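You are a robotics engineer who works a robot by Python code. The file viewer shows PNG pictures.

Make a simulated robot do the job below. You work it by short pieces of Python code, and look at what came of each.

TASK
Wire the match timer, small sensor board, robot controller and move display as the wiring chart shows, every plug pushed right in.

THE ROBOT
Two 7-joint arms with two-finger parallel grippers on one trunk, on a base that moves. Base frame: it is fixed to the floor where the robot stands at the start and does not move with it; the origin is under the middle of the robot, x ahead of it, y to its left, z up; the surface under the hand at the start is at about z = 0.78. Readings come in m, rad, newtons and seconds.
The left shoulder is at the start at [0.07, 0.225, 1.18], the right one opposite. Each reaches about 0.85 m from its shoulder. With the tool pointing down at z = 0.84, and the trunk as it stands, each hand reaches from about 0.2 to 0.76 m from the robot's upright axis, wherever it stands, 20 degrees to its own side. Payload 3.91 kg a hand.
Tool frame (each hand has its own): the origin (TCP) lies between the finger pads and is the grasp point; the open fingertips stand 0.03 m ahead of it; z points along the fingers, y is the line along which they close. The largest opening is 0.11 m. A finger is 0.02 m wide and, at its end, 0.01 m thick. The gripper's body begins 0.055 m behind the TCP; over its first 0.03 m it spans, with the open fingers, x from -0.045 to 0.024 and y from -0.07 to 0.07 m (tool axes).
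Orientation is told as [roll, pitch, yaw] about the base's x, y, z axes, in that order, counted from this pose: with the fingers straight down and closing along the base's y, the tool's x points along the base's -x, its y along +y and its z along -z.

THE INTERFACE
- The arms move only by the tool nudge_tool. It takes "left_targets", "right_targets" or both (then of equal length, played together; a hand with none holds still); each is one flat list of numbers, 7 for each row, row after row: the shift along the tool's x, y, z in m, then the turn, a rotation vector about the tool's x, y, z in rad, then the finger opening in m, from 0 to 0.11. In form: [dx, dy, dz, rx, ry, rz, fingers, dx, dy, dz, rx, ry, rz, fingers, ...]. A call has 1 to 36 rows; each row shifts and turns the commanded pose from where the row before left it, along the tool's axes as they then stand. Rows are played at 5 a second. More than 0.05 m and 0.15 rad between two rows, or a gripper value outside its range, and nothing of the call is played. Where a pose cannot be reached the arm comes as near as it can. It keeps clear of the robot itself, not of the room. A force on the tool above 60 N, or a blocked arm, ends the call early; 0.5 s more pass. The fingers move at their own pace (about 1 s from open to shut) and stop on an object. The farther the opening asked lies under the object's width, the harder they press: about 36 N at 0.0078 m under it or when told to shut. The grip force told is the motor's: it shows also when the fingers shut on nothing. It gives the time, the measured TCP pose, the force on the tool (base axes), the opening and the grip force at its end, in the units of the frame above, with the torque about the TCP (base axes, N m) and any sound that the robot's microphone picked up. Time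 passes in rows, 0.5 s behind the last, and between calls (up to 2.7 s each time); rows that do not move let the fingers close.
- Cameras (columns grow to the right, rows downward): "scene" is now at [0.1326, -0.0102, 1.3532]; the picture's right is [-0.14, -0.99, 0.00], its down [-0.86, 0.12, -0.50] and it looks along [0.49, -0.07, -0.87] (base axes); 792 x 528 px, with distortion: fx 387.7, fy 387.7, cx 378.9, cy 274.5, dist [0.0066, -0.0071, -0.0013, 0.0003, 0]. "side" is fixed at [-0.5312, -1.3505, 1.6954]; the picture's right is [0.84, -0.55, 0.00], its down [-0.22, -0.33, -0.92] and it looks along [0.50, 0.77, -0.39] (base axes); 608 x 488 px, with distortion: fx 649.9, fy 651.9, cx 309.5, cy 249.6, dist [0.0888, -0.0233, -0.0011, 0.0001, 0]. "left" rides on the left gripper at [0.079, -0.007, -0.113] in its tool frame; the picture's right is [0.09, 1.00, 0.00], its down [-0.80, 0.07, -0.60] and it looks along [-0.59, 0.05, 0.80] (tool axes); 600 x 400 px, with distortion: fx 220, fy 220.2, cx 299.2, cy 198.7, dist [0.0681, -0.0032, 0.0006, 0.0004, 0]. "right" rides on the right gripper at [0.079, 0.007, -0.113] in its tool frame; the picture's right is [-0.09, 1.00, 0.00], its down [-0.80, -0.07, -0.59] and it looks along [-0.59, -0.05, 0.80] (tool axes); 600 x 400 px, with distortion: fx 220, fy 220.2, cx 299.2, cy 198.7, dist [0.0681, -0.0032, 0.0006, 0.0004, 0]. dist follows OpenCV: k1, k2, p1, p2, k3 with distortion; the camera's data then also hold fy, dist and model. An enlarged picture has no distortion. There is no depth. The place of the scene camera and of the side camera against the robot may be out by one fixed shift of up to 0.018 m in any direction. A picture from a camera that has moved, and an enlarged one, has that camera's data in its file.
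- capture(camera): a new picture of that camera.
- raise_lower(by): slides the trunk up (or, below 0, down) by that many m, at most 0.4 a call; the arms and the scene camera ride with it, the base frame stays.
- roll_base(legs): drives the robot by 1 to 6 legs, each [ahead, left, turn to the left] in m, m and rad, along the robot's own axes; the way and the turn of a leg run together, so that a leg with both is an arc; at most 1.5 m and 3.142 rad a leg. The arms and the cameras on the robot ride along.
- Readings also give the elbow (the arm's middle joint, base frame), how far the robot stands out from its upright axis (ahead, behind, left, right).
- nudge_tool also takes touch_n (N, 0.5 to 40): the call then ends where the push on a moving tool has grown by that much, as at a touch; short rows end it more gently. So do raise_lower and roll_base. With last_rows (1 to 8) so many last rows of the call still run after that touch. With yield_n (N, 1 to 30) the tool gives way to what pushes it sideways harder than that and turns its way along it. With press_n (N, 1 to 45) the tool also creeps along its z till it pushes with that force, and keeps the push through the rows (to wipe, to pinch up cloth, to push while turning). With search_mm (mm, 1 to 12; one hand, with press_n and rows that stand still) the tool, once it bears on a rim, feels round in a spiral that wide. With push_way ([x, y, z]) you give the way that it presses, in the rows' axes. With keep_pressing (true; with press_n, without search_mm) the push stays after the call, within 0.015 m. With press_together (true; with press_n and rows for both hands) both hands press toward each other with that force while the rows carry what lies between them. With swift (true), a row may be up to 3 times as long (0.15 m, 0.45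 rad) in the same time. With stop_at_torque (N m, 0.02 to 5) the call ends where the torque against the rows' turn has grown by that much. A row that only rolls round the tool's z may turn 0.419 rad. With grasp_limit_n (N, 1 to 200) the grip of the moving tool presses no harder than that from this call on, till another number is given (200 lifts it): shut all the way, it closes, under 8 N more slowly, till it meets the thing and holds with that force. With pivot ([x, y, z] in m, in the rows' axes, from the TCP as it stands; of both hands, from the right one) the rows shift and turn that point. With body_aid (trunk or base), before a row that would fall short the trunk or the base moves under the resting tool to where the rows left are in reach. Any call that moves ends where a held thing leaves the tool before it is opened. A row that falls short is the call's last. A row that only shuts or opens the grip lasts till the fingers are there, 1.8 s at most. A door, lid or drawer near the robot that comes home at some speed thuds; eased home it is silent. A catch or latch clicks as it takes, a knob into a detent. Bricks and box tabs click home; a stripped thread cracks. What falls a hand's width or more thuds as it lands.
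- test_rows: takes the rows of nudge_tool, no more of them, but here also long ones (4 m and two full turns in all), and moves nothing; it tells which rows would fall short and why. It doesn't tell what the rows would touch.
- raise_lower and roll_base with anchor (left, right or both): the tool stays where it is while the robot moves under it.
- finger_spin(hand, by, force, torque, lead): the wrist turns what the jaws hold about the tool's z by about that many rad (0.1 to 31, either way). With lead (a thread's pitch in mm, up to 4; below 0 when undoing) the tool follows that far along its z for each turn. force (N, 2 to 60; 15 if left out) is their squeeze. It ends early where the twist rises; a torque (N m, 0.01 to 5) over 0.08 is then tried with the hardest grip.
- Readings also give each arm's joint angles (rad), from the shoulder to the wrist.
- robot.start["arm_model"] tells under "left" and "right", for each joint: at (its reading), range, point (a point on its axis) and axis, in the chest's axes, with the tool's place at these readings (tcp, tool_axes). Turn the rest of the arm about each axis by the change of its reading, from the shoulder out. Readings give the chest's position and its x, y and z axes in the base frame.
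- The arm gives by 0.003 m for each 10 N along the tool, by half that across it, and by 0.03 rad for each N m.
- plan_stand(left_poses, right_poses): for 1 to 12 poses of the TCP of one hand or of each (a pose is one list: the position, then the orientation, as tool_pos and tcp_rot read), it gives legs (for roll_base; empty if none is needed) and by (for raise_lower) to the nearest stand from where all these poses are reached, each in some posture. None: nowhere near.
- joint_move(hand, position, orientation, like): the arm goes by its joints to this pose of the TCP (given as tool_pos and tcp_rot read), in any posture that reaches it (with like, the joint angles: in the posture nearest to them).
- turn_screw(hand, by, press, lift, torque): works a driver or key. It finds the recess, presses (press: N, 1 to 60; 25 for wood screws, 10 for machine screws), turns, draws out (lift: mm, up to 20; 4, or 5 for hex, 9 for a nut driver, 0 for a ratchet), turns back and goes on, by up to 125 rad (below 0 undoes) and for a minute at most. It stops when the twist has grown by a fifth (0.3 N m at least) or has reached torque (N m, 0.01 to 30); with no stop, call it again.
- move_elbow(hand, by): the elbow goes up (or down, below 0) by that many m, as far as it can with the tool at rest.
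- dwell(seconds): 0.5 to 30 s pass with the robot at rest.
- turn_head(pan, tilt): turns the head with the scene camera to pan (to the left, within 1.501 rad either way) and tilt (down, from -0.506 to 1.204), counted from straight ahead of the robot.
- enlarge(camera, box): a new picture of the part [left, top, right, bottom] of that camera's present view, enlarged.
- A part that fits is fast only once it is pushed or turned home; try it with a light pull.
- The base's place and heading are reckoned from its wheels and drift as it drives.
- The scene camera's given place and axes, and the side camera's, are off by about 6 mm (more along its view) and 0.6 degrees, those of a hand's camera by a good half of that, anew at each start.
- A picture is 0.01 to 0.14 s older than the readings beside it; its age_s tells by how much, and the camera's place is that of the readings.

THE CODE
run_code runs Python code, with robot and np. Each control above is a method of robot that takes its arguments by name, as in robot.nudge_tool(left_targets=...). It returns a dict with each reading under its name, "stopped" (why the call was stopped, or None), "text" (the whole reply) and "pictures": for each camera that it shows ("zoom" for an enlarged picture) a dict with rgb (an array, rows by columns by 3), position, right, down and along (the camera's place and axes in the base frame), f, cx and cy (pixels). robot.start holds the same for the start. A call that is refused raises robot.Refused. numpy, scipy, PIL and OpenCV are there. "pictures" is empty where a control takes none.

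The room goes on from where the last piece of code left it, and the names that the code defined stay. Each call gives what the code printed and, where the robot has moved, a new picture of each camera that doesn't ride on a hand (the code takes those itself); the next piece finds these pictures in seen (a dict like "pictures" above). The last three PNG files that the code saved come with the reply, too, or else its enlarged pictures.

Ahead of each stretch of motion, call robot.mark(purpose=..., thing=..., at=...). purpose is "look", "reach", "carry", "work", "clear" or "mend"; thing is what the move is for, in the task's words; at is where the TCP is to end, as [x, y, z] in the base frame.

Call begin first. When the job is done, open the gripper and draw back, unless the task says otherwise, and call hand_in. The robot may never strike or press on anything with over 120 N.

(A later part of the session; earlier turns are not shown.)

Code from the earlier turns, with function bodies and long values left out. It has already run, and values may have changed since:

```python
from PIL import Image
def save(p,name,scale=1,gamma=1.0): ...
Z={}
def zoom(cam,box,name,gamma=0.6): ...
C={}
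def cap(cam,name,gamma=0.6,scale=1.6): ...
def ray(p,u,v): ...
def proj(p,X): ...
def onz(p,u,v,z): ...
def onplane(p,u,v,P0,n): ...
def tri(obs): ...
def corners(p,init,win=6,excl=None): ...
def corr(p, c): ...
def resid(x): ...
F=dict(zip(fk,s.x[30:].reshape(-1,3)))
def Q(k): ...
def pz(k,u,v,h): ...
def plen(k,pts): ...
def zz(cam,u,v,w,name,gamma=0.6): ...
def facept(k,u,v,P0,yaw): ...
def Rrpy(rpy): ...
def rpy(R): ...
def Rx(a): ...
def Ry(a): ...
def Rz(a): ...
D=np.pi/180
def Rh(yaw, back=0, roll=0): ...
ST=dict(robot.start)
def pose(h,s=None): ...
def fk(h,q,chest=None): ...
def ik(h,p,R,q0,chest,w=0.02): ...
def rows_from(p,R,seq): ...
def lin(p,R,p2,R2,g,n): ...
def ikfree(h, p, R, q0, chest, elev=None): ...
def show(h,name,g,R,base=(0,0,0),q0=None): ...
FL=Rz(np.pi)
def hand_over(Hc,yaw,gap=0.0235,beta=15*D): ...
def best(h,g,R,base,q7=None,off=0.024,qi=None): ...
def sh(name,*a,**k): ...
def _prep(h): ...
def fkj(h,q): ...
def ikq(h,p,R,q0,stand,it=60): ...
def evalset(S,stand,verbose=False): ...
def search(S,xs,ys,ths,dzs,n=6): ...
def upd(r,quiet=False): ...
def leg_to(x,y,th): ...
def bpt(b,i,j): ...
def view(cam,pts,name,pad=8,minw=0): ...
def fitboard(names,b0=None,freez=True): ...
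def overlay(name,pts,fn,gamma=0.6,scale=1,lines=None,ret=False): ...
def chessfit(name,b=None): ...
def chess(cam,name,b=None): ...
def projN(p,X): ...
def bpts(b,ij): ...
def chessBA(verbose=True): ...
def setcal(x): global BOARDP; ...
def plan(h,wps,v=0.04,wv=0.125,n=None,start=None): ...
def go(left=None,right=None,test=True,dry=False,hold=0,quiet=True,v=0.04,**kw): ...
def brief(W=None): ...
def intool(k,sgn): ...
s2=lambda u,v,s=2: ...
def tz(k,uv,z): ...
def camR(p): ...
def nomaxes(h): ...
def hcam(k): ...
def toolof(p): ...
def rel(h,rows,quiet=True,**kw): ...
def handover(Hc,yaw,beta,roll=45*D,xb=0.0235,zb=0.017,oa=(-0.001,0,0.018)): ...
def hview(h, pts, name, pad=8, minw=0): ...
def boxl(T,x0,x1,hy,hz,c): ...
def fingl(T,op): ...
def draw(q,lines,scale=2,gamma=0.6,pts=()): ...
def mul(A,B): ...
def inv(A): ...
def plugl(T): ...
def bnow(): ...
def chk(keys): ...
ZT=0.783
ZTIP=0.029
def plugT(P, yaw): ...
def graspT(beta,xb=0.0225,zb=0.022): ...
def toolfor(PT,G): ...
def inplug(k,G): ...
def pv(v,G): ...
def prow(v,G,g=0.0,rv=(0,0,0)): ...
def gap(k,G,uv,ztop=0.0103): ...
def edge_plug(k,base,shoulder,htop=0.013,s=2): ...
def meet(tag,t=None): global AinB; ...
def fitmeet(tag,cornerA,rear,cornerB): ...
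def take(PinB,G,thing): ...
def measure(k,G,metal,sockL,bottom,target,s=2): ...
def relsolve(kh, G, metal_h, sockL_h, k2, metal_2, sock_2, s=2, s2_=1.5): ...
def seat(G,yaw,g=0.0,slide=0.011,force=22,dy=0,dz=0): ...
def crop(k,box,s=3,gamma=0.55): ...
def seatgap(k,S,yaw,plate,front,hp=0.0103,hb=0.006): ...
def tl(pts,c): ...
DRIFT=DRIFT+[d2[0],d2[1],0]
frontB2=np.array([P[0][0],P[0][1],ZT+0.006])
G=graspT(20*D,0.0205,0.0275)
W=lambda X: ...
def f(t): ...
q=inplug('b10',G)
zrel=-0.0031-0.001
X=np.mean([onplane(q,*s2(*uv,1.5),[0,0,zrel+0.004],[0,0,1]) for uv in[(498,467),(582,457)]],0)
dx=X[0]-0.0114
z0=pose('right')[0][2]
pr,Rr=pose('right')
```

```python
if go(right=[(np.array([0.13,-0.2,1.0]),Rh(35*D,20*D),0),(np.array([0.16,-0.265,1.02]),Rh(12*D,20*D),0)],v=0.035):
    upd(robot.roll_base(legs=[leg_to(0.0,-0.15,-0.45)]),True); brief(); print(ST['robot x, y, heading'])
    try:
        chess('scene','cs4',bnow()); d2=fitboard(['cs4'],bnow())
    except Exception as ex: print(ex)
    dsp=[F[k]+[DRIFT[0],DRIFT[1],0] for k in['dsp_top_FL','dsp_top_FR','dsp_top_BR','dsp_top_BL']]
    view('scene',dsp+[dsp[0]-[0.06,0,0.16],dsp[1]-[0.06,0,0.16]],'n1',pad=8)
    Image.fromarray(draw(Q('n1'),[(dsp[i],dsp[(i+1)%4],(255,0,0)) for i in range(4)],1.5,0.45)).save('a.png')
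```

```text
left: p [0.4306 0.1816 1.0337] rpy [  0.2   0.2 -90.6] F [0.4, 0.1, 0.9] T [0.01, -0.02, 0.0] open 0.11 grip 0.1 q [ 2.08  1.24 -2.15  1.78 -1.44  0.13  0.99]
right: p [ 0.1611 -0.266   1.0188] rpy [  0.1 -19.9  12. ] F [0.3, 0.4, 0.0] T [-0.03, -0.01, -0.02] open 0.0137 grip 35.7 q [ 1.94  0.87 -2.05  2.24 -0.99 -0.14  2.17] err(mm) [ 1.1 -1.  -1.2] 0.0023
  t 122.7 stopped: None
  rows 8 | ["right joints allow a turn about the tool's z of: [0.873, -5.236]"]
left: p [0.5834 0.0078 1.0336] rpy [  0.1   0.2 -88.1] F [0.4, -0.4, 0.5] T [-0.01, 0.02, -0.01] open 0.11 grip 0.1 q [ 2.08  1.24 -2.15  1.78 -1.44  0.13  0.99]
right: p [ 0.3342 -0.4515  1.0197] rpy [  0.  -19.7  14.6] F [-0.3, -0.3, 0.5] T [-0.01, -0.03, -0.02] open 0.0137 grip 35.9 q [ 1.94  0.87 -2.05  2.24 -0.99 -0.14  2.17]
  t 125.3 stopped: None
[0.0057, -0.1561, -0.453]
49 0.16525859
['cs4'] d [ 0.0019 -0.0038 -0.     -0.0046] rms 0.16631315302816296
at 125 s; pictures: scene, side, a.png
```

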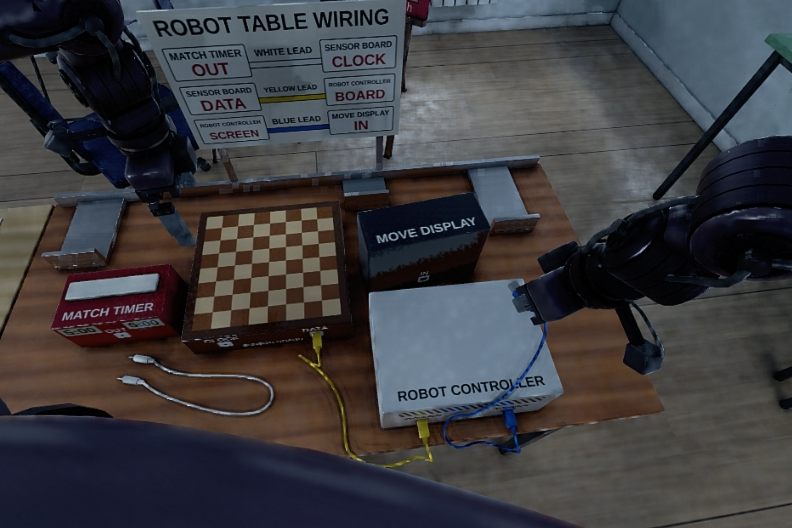

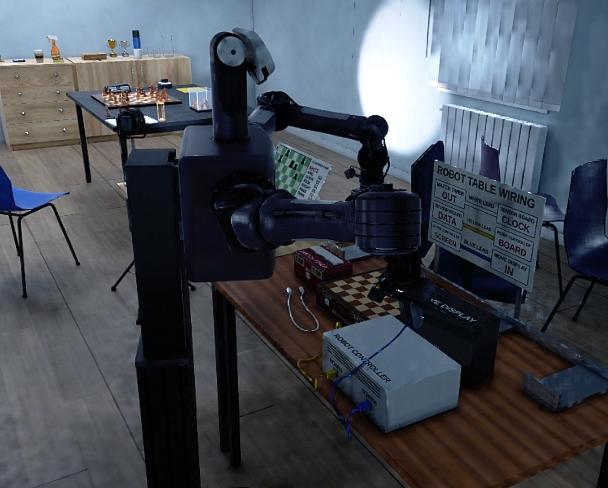

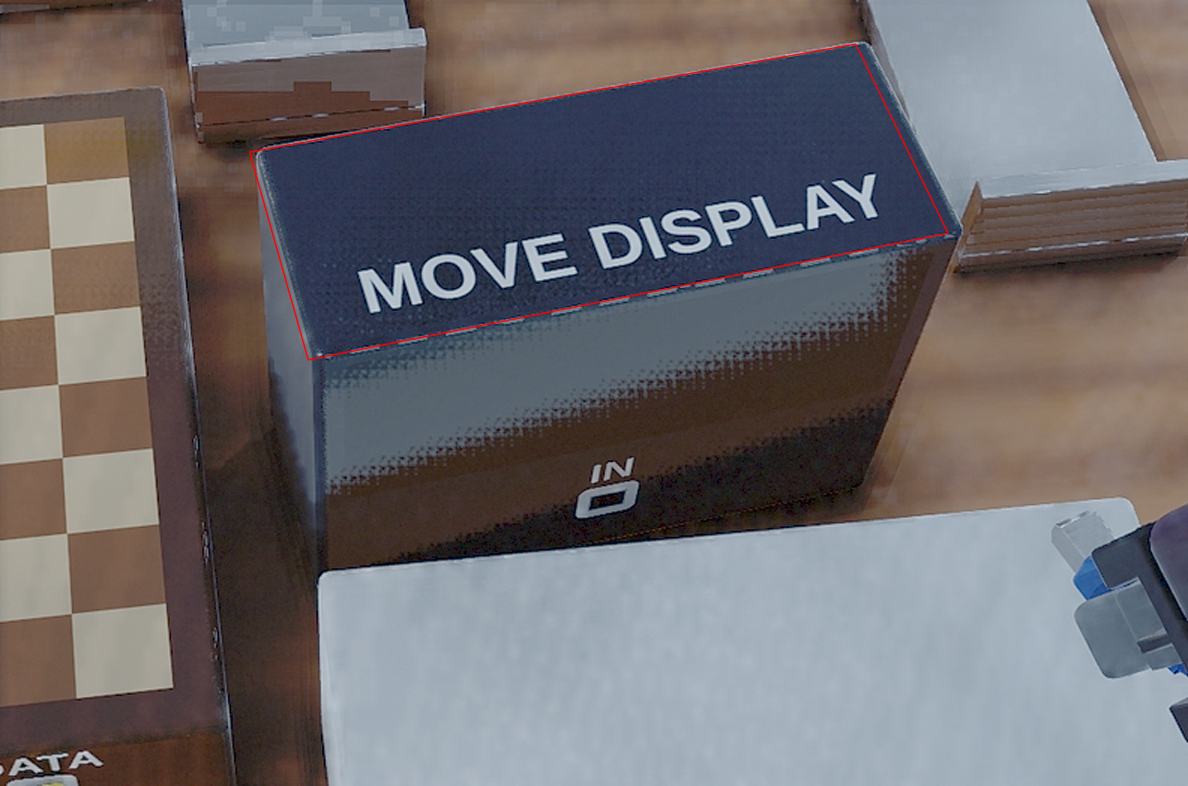

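```python
q=Q('n1'); dsp=[onz(q,*s2(*uv,1.5),0.941) for uv in[(318,357),(957,234),(866,42),(258,150)]]; cb=[onz(q,*s2(*uv,1.5),0.891) for uv in[(320,574),(1130,499)]]
print(np.array(dsp),np.array(cb))
e=(dsp[0]-dsp[1]+dsp[3]-dsp[2]); yD=np.arctan2(-e[0],e[1]); nD=Rz(yD)@[1,0,0]; tD=Rz(yD)@[0,1,0]; cD=np.mean(dsp,0); print(yD/D,cD,(dsp[3]-dsp[0])@nD,(dsp[2]-dsp[1])@nD)
IN0=onplane(q,*s2(607,499,1.5),(dsp[0]+dsp[1])/2-nD*0.001,nD); print('IN',IN0,(IN0-cD)@tD)
Z['n1_side']=dict(seen['side']); Z['n1_side']['cam']='side'
gD=cD+tD*0.05; gD[2]=0.89+ZTIP; RD=Rh(yD+np.pi/2)@FL
robot.mark(purpose='reach',thing='move display (to make room at its socket)',at=gD.tolist())
if go(left=[(gD+[0.005,0.08,0.10],RD,0.11),(gD+[0,0,0.068],RD,0.11,0.03)],hold=1):
    cap('left','n2',0.5,1.5); C['n2']['cam']='left'; Z['n2']=C['n2']
    T=inv(pose('left')); W=lambda X:T[0]+T[1]@X
    Image.fromarray(draw(hcam('n2'),[(W(dsp[i]+(dsp[(i+1)%4]-dsp[i])*t),W(dsp[i]+(dsp[(i+1)%4]-dsp[i])*(t+.1)),(255,0,0)) for i in range(4) for t in np.arange(0,1,.1)],2,0.5)).save('n2.png')
```

```text
[[ 0.503  -0.2573  0.941 ]
 [ 0.5124 -0.4716  0.941 ]
 [ 0.6001 -0.4699  0.941 ]
 [ 0.5906 -0.2529  0.941 ]] [[ 0.4541 -0.2483  0.891 ]
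 [ 0.4315 -0.5157  0.891 ]]
2.500079517825375 [ 0.5515 -0.3629  0.941 ] 0.08777571023748412 0.08773559727324357
IN [ 0.5067 -0.3654  0.8172] -0.000518331158473468
left: p [ 0.5491 -0.3129  0.9862] rpy [  0.1   0.  -87.5] F [-0.3, 1.1, -0.2] T [0.02, 0.04, 0.02] open 0.11 grip 0.1 q [ 1.78  0.3  -2.03  1.34 -1.22  0.28  1.54] err(mm) [-0.2  0.1 -0.8] 0.0020
right: p [ 0.3329 -0.4522  1.0193] rpy [  0.  -19.8  14.6] F [-0.1, 0.1, 0.3] T [0.03, 0.02, -0.01] open 0.0137 grip 36.0 q [ 1.94  0.87 -2.05  2.24 -0.99 -0.14  2.17]
  t 128.7 stopped: None
  rows 11 | ["left joints allow a turn about the tool's z of: [4.887, -1.571]"]
n2 {'position': array([ 0.539 , -0.2334,  1.0994]), 'right': array([0.9915, 0.1304, 0.002 ]), 'down': array([ 0.1037, -0.7973,  0.5945]), 'along': array([ 0.0791, -0.5893, -0.8041]), 'f': 220.0, 'cx': 299.2, 'cy': 198.7, 'fy': 220.2, 'dist': array([ 0.0681, -0.0032,  0.0006,  0.0004,  0.    ]), 'model': 'radial', 'age_s': 0.03}
at 129 s; pictures: scene, side, n2.png
```

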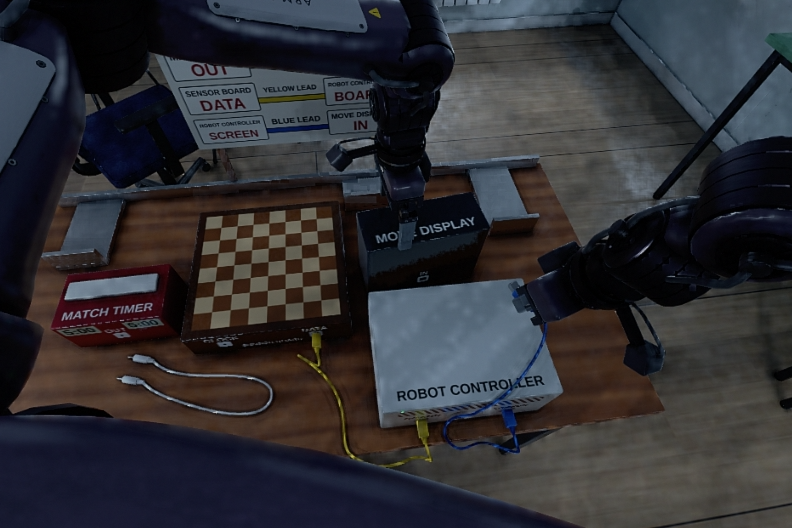

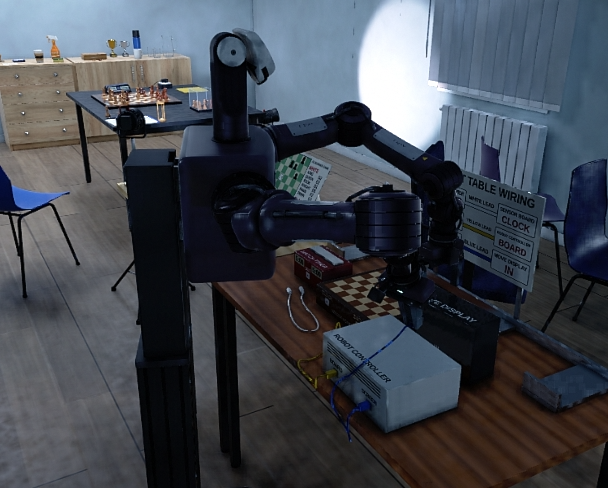

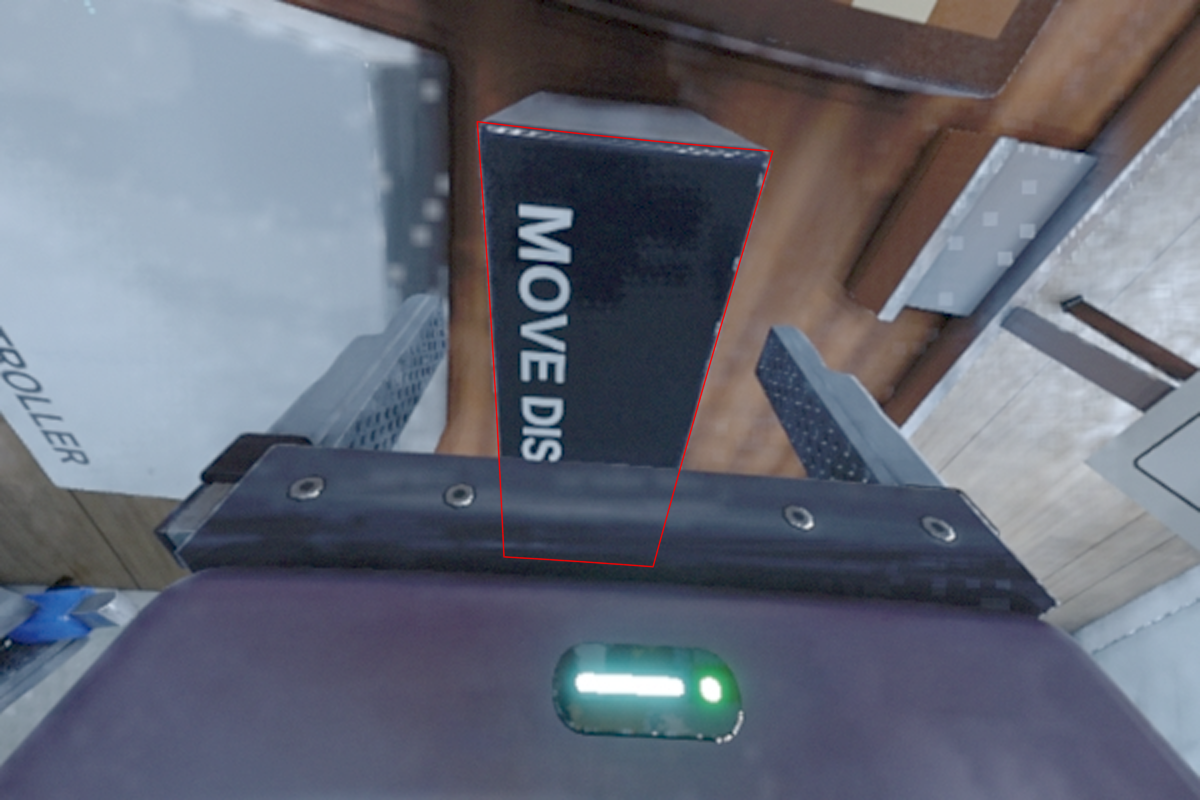

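```python
def wrow(h,v,g): return list(pose(h)[1].T@np.array(v,float))+[0,0,0,g]
r=rel('left',[[0,0,0.02,0,0,0,0.11],[0,0,0.03,0,0,0,0.11],[0,0,0.017,0,0,0,0.11]])
r=rel('left',[[0,0,0,0,0,0,0.075]])
robot.mark(purpose='carry',thing='move display (4 cm back, to make room at its socket)',at=(gD+nD*0.044).tolist())
g=0.075
r=rel('left',[wrow('left',nD*0.002+[0,0,0.004],g),wrow('left',nD*0.008,g),wrow('left',nD*0.012,g),wrow('left',nD*0.012,g),wrow('left',nD*0.008,g),wrow('left',nD*0.002+[0,0,-0.004],g)],touch_n=25)
dsp2=[p+nD*0.044 for p in dsp]
view('scene',dsp2+[dsp2[0]-[0.1,0,0.16],dsp2[1]-[0.1,0,0.16]],'n3',pad=8)
Image.fromarray(draw(Q('n3'),[(dsp2[i],dsp2[(i+1)%4],(255,0,0)) for i in range(4)],1.5,0.45,[IN0+nD*0.044])).save('a.png')
```

```text
left: p [ 0.5499 -0.311   0.9182] rpy [  0.1   0.  -87.6] F [-0.8, 0.2, 0.8] T [0.0, 0.0, 0.02] open 0.11 grip 0.1 q [ 1.65  0.26 -2.09  1.26 -1.11  0.22  1.53]
right: p [ 0.3328 -0.4522  1.0192] rpy [  0.  -19.8  14.6] F [0.2, -0.3, -1.4] T [0.02, 0.02, -0.01] open 0.0137 grip 36.3 q [ 1.93  0.87 -2.06  2.24 -0.98 -0.15  2.17]
  t 129.7 stopped: None
  | ["left joints allow a turn about the tool's z of: [4.712, -1.745]"]
left: p [ 0.5503 -0.311   0.9183] rpy [  0.    0.1 -87.5] F [1.5, -0.6, -0.7] T [0.22, 0.16, 0.05] open 0.0898 grip 36.0 q [ 1.65  0.26 -2.09  1.26 -1.11  0.22  1.53]
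right: p [ 0.3331 -0.4523  1.0192] rpy [  0.1 -19.8  14.6] F [0.3, -0.4, -0.6] T [0.01, -0.02, -0.01] open 0.0137 grip 35.9 q [ 1.93  0.87 -2.06  2.24 -0.98 -0.15  2.17]
  t 130.4 stopped: None
  | ["left joints allow a turn about the tool's z of: [4.712, -1.745]"]
left: p [ 0.5923 -0.3091  0.9191] rpy [ -0.2   0.2 -87.9] F [-2.2, 2.4, 1.2] T [-0.67, 0.22, -0.45] open 0.0899 grip 36.2 q [ 1.63  0.2  -2.13  1.05 -1.11  0.31  1.4 ]
right: p [ 0.3325 -0.4518  1.0197] rpy [  0.1 -19.9  14.6] F [0.4, -0.1, -0.3] T [0.0, 0.02, -0.02] open 0.0137 grip 35.9 q [ 1.93  0.87 -2.06  2.24 -0.98 -0.15  2.17]
  t 132.7 stopped: None
  | ["left joints allow a turn about the tool's z of: [4.712, -1.92]"]
at 133 s; pictures: scene, side, a.png
```

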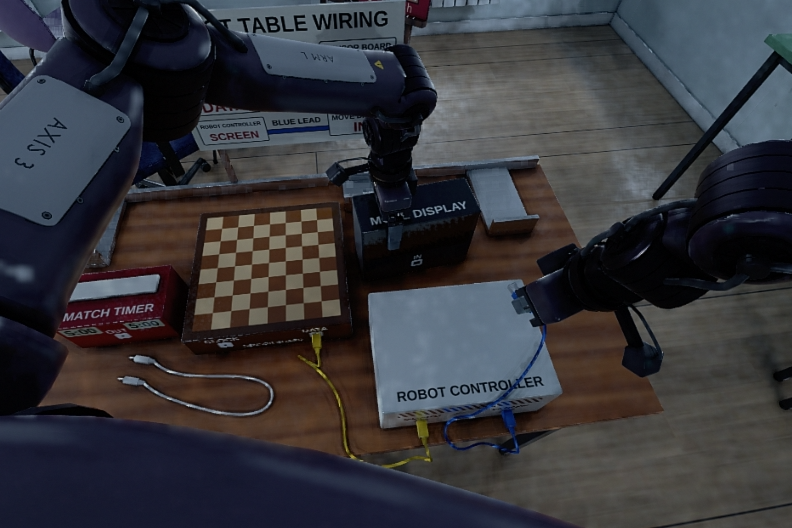

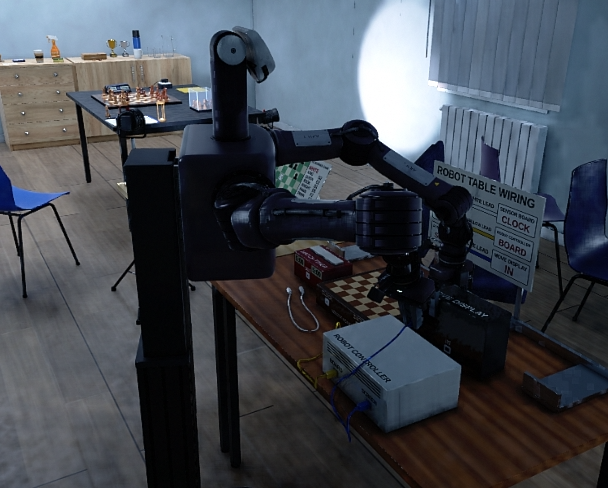

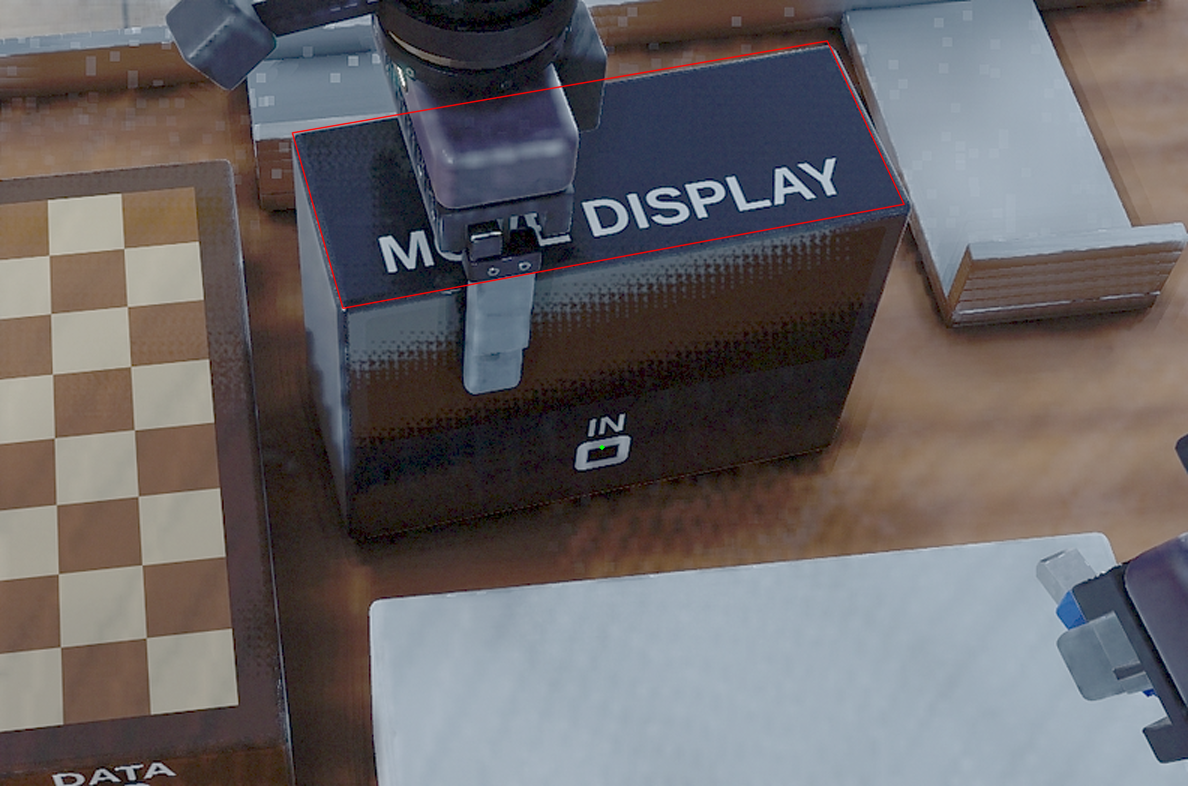

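```python
robot.mark(purpose='work',thing='move display (hold it still)',at=pose('left')[0].tolist())
r=rel('left',[[0,0,0,0,0,0,0.075]]*4,press_n=25,keep_pressing=True)
view('scene',dsp2+[dsp2[0]-[0.1,0,0.16],dsp2[1]-[0.1,0,0.16]],'n3',pad=8); save(Z['n3'],'a.png',1.5,0.42)
view('scene',[IN0+nD*0.042+tD*0.03,IN0+nD*0.042-tD*0.03-[0,0,0.035]],'n4',pad=6); save(Z['n4'],'b.png',1.5,0.42)
```

```text
left: p [ 0.5927 -0.3092  0.919 ] rpy [  0.1  -0.2 -87.9] F [-6.9, 6.2, 24.4] T [-0.52, -0.22, -0.25] open 0.0899 grip 36.6 q [ 1.62  0.2  -2.13  1.02 -1.11  0.32  1.38]
right: p [ 0.3312 -0.4507  1.0186] rpy [  0.1 -19.9  14.7] F [1.1, -0.1, 0.2] T [-0.03, 0.04, 0.02] open 0.0137 grip 36.0 q [ 1.93  0.86 -2.06  2.23 -0.98 -0.14  2.16]
  t 133.7 stopped: None
  | ["left joints allow a turn about the tool's z of: [4.712, -1.92]"]
at 134 s; pictures: scene, side, a.png, b.png
```

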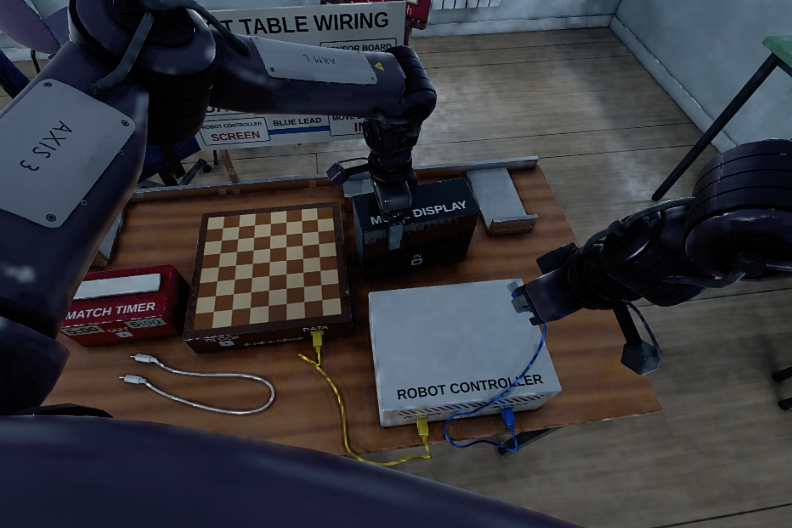

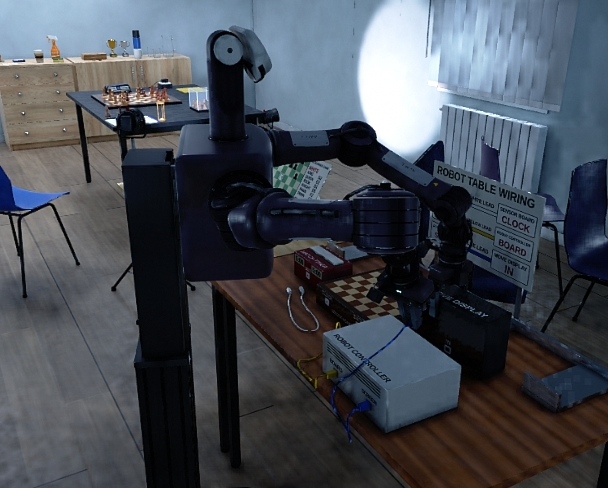

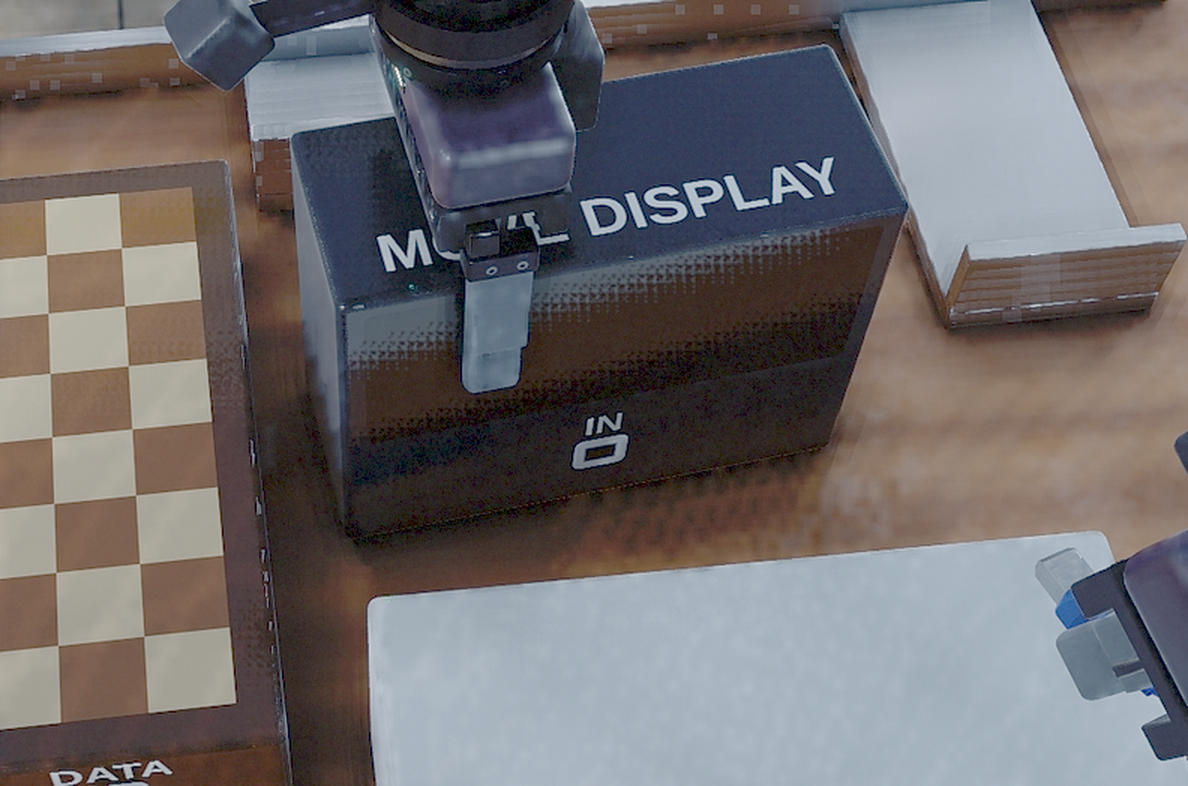

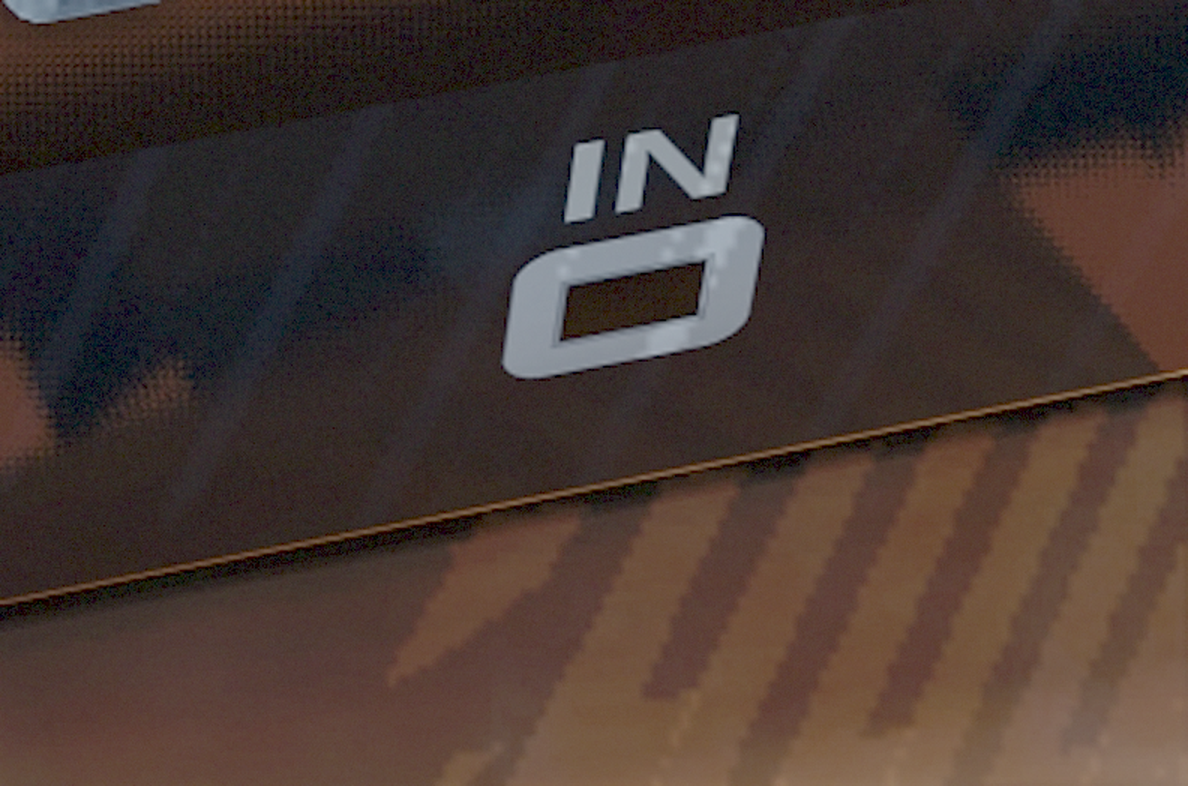

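```python
q=Q('n4'); IN=onz(q,*s2(634,301,1.5),0.8172); E=[onz(q,*s2(*uv,1.5),ZT+0.001) for uv in[(0,604),(1186,373)]]; e=E[0]-E[1]; yD=np.arctan2(-e[0],e[1]); nD=Rz(yD)@[1,0,0]; tD=Rz(yD)@[0,1,0]
q3=Q('n3'); cb=[onz(q3,*s2(*uv,1.5),0.891) for uv in[(370,599),(1103,532)]]; tp=[onz(q3,*s2(*uv,1.5),0.941) for uv in[(342,308),(905,206)]]; e2=tp[0]-tp[1]
print(IN,yD/D,np.arctan2(-e2[0],e2[1])/D,'edge vs socket',(E[0]-IN)@nD,'top vs socket',(tp[0]-IN)@nD)
for yy in[0.057,0,-0.057]:
    Pp=IN+tD*yy; t=(Pp[1]-cb[0][1])/(cb[1][1]-cb[0][1]); print('gap',yy,Pp[0]-(cb[0][0]+t*(cb[1][0]-cb[0][0])))
IN[2]=0.8168
Tpre=toolfor(plugT(IN-nD*0.0195,yD),G)
robot.mark(purpose='carry',thing='blue lead, second plug to move display IN',at=Tpre[0].tolist())
W1=[(np.array([0.43,-0.39,1.0]),Rh(6*D,20*D),0),(Tpre[0]-nD*0.022+[0,0,0.105],Tpre[1],0),(Tpre[0]-nD*0.008+[0,0,0.045],Tpre[1],0,0.025)]
if go(right=W1,v=0.03,hold=1):
    view('side',[IN,IN+[-0.35,-0.08,0.05],IN+[0,0,0.2],IN+[0.1,0,0]],'n5',pad=8); save(Z['n5'],'a.png',2,0.45)
    hview('right',[[0.04,-.04,0.02],[-0.07,.04,0.03]],'n6',pad=10)
    T=inv(pose('right')); Wt=lambda X:T[0]+T[1]@X
    Image.fromarray(draw(hcam('n6'),plugl(G)+[(Wt(cb[0]),Wt(cb[1]),(0,255,0))]+[(Wt(a),Wt(b),c) for a,b,c in boxl((IN,Rz(yD)),0,0,0.0117,0.0103,(255,255,0))],2,0.5)).save('b.png')
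```

```text
[ 0.5479 -0.3633  0.8172] 2.066271075726132 2.282296091603012 edge vs socket 0.0016764760234126625 top vs socket 0.0018797676605002986
gap 0.057 0.09640327956392053
gap 0 0.1033193354284716
gap -0.057 0.11023539129302268
left: p [ 0.5926 -0.3092  0.9188] rpy [  0.1  -0.3 -87.9] F [-9.2, 5.7, 24.7] T [0.04, 0.16, -0.24] open 0.0898 grip 35.9 q [ 1.62  0.2  -2.13  1.03 -1.11  0.32  1.38]
right: p [ 0.4911 -0.3655  0.8867] rpy [ -0.1 -19.9   2.3] F [-0.4, 0.0, 0.4] T [0.02, 0.0, 0.0] open 0.0137 grip 35.8 q [ 1.55  0.17 -2.07  1.44 -0.83 -0.21  2.35] err(mm) [ 0.6 -0.1 -0.9] 0.0043
  t 137.2 stopped: None
  rows 11 | ["right joints allow a turn about the tool's z of: [2.967, -5.76]"]
at 137 s; pictures: scene, side, a.png, b.png
```

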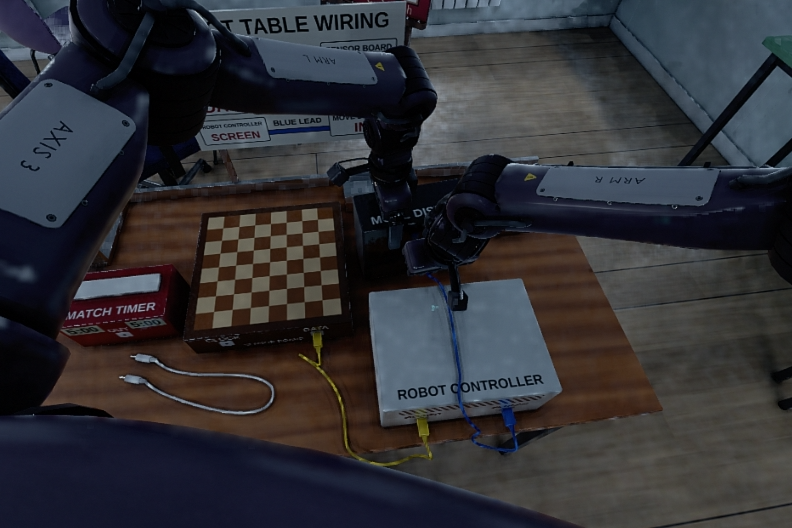

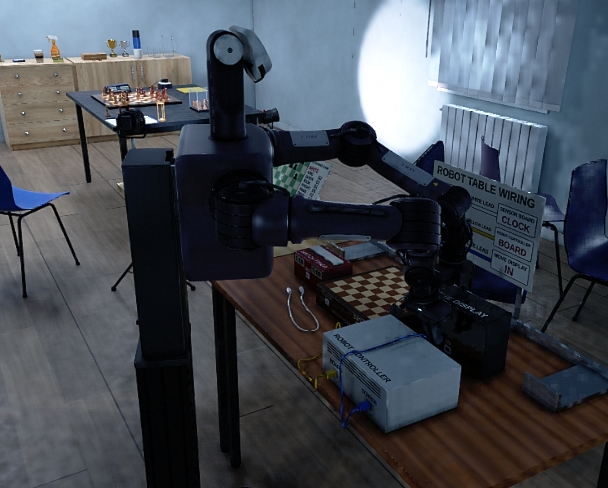

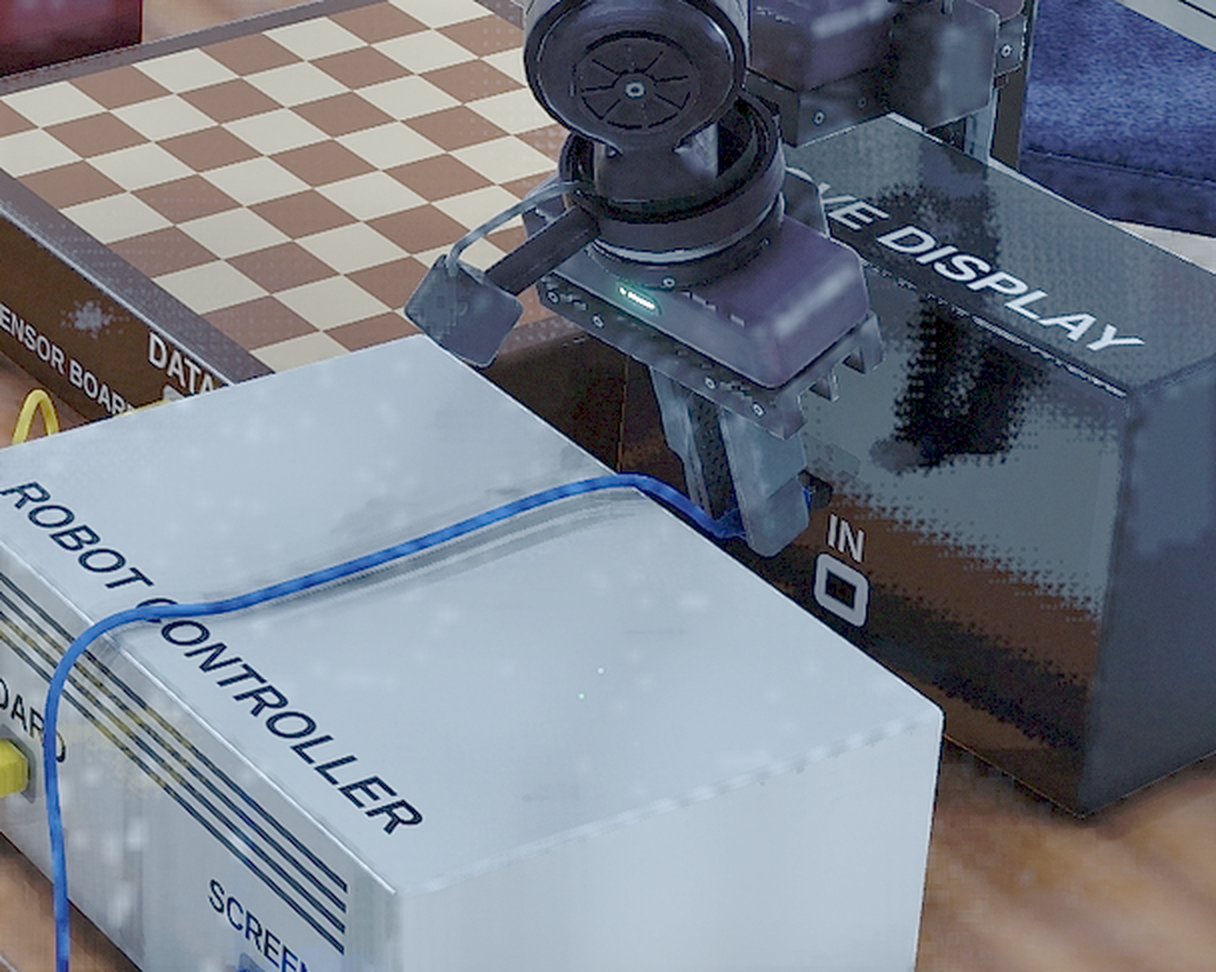

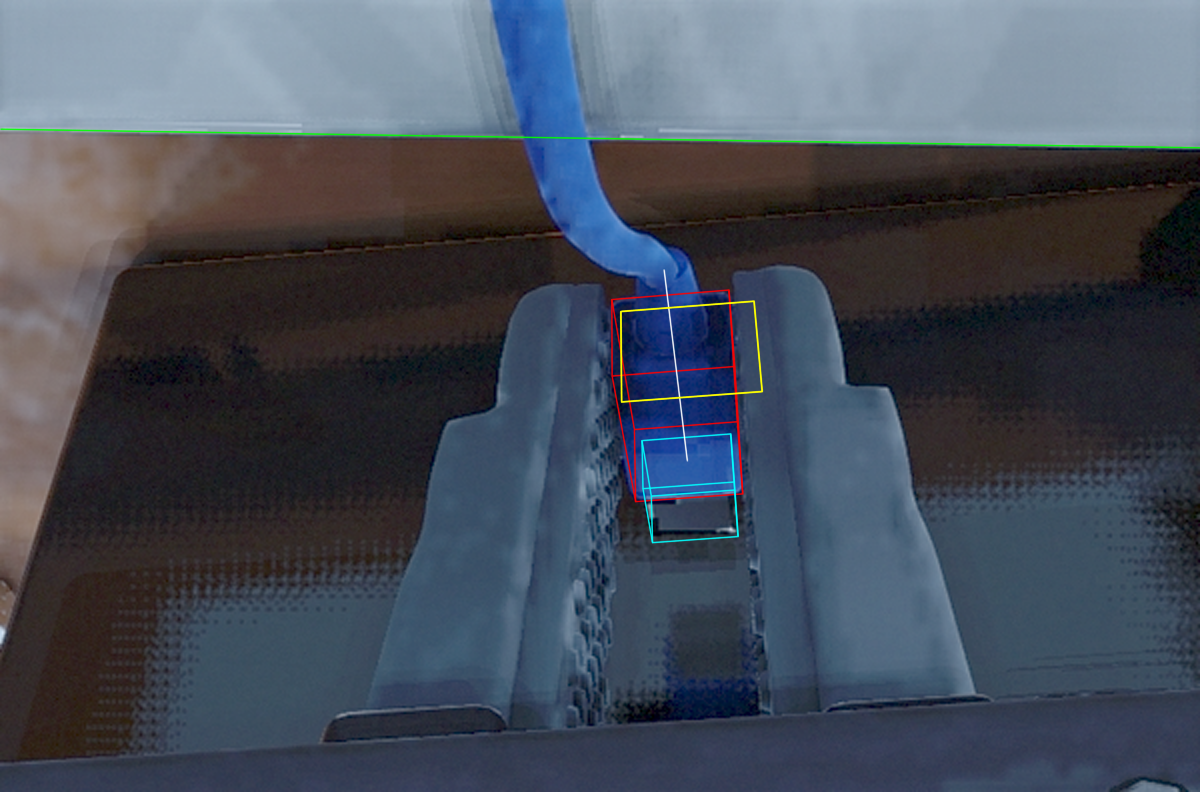

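```python
import inspect
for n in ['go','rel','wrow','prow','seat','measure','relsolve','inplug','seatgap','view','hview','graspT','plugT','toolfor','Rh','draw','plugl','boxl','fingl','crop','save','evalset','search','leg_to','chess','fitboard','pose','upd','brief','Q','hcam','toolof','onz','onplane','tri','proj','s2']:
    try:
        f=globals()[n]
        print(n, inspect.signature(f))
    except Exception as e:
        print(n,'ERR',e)
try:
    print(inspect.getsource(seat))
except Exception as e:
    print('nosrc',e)
print(pose('right'),pose('left'),Tpre,IN,nD,tD,G)
print(ST.keys())
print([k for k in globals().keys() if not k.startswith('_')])
```

```text
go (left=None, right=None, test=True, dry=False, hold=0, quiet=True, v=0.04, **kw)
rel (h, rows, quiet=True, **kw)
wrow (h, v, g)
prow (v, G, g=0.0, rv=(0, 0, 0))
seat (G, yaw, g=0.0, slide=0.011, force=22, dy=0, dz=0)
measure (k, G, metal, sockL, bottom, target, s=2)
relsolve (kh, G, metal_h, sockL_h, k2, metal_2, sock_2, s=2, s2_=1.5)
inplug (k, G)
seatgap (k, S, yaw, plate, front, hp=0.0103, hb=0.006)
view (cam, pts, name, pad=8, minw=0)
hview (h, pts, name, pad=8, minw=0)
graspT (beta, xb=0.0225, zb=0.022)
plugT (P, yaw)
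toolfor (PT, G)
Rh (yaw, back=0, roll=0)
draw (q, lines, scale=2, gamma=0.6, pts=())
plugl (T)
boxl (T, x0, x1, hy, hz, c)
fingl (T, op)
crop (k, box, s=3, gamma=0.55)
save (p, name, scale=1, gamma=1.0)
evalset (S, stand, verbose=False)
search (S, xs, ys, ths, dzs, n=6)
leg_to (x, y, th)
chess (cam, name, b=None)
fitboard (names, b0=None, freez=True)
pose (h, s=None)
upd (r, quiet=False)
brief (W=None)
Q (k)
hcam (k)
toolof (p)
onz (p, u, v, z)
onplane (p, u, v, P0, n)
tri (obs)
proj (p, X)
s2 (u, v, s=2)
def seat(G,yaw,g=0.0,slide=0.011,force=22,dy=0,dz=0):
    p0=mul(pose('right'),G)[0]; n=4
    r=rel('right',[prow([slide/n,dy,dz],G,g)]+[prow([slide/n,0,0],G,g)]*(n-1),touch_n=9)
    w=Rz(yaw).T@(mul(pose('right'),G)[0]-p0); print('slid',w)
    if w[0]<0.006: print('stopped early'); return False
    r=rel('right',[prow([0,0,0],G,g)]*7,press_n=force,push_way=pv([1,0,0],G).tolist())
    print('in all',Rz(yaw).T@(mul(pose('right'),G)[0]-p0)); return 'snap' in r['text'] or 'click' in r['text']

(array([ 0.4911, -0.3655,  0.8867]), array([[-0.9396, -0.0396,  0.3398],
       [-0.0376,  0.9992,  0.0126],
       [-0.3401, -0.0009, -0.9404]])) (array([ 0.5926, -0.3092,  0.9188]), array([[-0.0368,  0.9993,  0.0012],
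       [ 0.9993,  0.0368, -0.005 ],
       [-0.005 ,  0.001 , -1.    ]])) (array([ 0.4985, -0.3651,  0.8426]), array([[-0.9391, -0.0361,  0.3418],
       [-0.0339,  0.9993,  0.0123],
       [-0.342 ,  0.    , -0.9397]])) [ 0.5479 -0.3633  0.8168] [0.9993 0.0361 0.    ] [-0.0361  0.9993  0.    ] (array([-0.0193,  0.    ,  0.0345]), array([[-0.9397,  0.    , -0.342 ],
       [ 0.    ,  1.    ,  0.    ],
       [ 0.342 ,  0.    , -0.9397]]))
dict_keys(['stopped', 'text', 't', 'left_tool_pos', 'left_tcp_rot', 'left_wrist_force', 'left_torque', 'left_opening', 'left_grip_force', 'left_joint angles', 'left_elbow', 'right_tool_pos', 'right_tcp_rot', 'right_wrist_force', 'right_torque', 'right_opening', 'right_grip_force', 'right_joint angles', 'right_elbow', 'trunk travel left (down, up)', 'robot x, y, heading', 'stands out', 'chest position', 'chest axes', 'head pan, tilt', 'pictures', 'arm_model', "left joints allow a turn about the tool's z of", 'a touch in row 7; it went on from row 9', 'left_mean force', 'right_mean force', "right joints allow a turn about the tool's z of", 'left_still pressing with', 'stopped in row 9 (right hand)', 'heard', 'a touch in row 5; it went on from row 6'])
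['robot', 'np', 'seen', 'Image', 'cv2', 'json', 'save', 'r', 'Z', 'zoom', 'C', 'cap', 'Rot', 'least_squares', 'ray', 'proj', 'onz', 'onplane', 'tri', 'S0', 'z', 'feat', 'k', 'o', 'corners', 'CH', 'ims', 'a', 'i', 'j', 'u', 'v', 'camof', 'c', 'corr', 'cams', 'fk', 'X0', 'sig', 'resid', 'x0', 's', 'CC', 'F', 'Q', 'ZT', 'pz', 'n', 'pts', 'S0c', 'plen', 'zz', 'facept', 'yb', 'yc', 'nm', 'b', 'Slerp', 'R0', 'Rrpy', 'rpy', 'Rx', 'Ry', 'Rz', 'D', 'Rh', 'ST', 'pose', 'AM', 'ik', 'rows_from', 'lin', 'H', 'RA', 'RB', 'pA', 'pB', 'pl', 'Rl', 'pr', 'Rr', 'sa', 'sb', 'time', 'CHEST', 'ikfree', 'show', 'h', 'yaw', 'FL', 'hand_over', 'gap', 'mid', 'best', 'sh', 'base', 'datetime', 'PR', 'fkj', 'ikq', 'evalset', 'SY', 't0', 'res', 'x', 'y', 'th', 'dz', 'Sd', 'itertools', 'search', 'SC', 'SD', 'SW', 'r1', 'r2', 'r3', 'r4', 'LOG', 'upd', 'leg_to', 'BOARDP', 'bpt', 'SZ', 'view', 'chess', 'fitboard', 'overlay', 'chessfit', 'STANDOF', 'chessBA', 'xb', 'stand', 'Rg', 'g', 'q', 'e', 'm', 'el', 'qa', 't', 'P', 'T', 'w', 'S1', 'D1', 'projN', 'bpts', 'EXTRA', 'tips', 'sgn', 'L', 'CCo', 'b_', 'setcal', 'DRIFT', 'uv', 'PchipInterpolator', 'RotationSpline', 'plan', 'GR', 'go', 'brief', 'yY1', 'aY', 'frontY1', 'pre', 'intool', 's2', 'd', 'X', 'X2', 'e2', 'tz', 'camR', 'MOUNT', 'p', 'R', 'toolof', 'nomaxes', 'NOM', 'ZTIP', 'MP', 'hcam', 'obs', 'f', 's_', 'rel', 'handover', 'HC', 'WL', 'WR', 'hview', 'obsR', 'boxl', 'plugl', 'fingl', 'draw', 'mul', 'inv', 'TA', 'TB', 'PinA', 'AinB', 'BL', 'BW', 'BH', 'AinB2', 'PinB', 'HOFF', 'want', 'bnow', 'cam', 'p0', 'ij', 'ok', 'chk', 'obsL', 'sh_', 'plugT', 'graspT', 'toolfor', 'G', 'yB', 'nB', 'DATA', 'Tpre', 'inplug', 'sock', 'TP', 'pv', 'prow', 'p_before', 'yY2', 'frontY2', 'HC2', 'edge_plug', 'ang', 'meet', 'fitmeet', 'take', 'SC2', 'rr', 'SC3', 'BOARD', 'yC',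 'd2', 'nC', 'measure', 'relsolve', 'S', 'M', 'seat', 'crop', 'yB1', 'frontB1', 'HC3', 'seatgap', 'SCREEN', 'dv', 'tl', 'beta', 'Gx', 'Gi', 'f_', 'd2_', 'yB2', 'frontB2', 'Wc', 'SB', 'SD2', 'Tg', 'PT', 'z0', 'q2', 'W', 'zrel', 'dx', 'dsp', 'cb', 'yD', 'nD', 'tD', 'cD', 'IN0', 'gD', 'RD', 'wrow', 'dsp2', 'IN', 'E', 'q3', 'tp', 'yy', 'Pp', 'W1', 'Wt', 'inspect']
at 137 s; pictures: none, as the robot has not moved
```

```python
robot.mark(purpose="carry",thing="blue plug to the move display's IN socket",at=Tpre[0].tolist())
r=go(right=[(Tpre[0]+[0,0,0.018],Tpre[1],0.0),(Tpre[0],Tpre[1],0.0)],v=0.015,touch_n=6)
tp=[G[0]+G[1]@np.array(x) for x in [[0,-.015,0],[0,.015,0],[0.02,-.015,0.015],[0.02,.015,-0.035]]]
hview('right',tp,'in_h1',pad=10)
save(Z['in_h1'],'a.png',2,0.6)
view('side',[IN+[-0.05,0,0.03],IN+[0.02,0,-0.03]],'in_s1',pad=20)
save(Z['in_s1'],'b.png',1.5,0.6)
save(Z['in_h1_full'],'c.png',2,0.6)
```

```text
left: p [ 0.5928 -0.3093  0.9187] rpy [ -0.1  -0.3 -87.8] F [-9.4, 5.3, 26.5] T [-0.08, 0.01, -0.3] open 0.0898 grip 36.5 q [ 1.61  0.19 -2.13  1.02 -1.1   0.31  1.38]
right: p [ 0.5007 -0.3642  0.8444] rpy [ -0.2 -19.9   1.7] F [0.2, 0.7, 0.2] T [0.01, 0.02, 0.01] open 0.0137 grip 35.7 q [ 1.45  0.1  -2.11  1.3  -0.75 -0.22  2.3 ] err(mm) [2.2 0.9 1.8] 0.0095
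  t 139.4 stopped: None
  rows 5 | ["right joints allow a turn about the tool's z of: [2.967, -5.585]"]
at 139 s; pictures: scene, side, a.png, b.png, c.png
```

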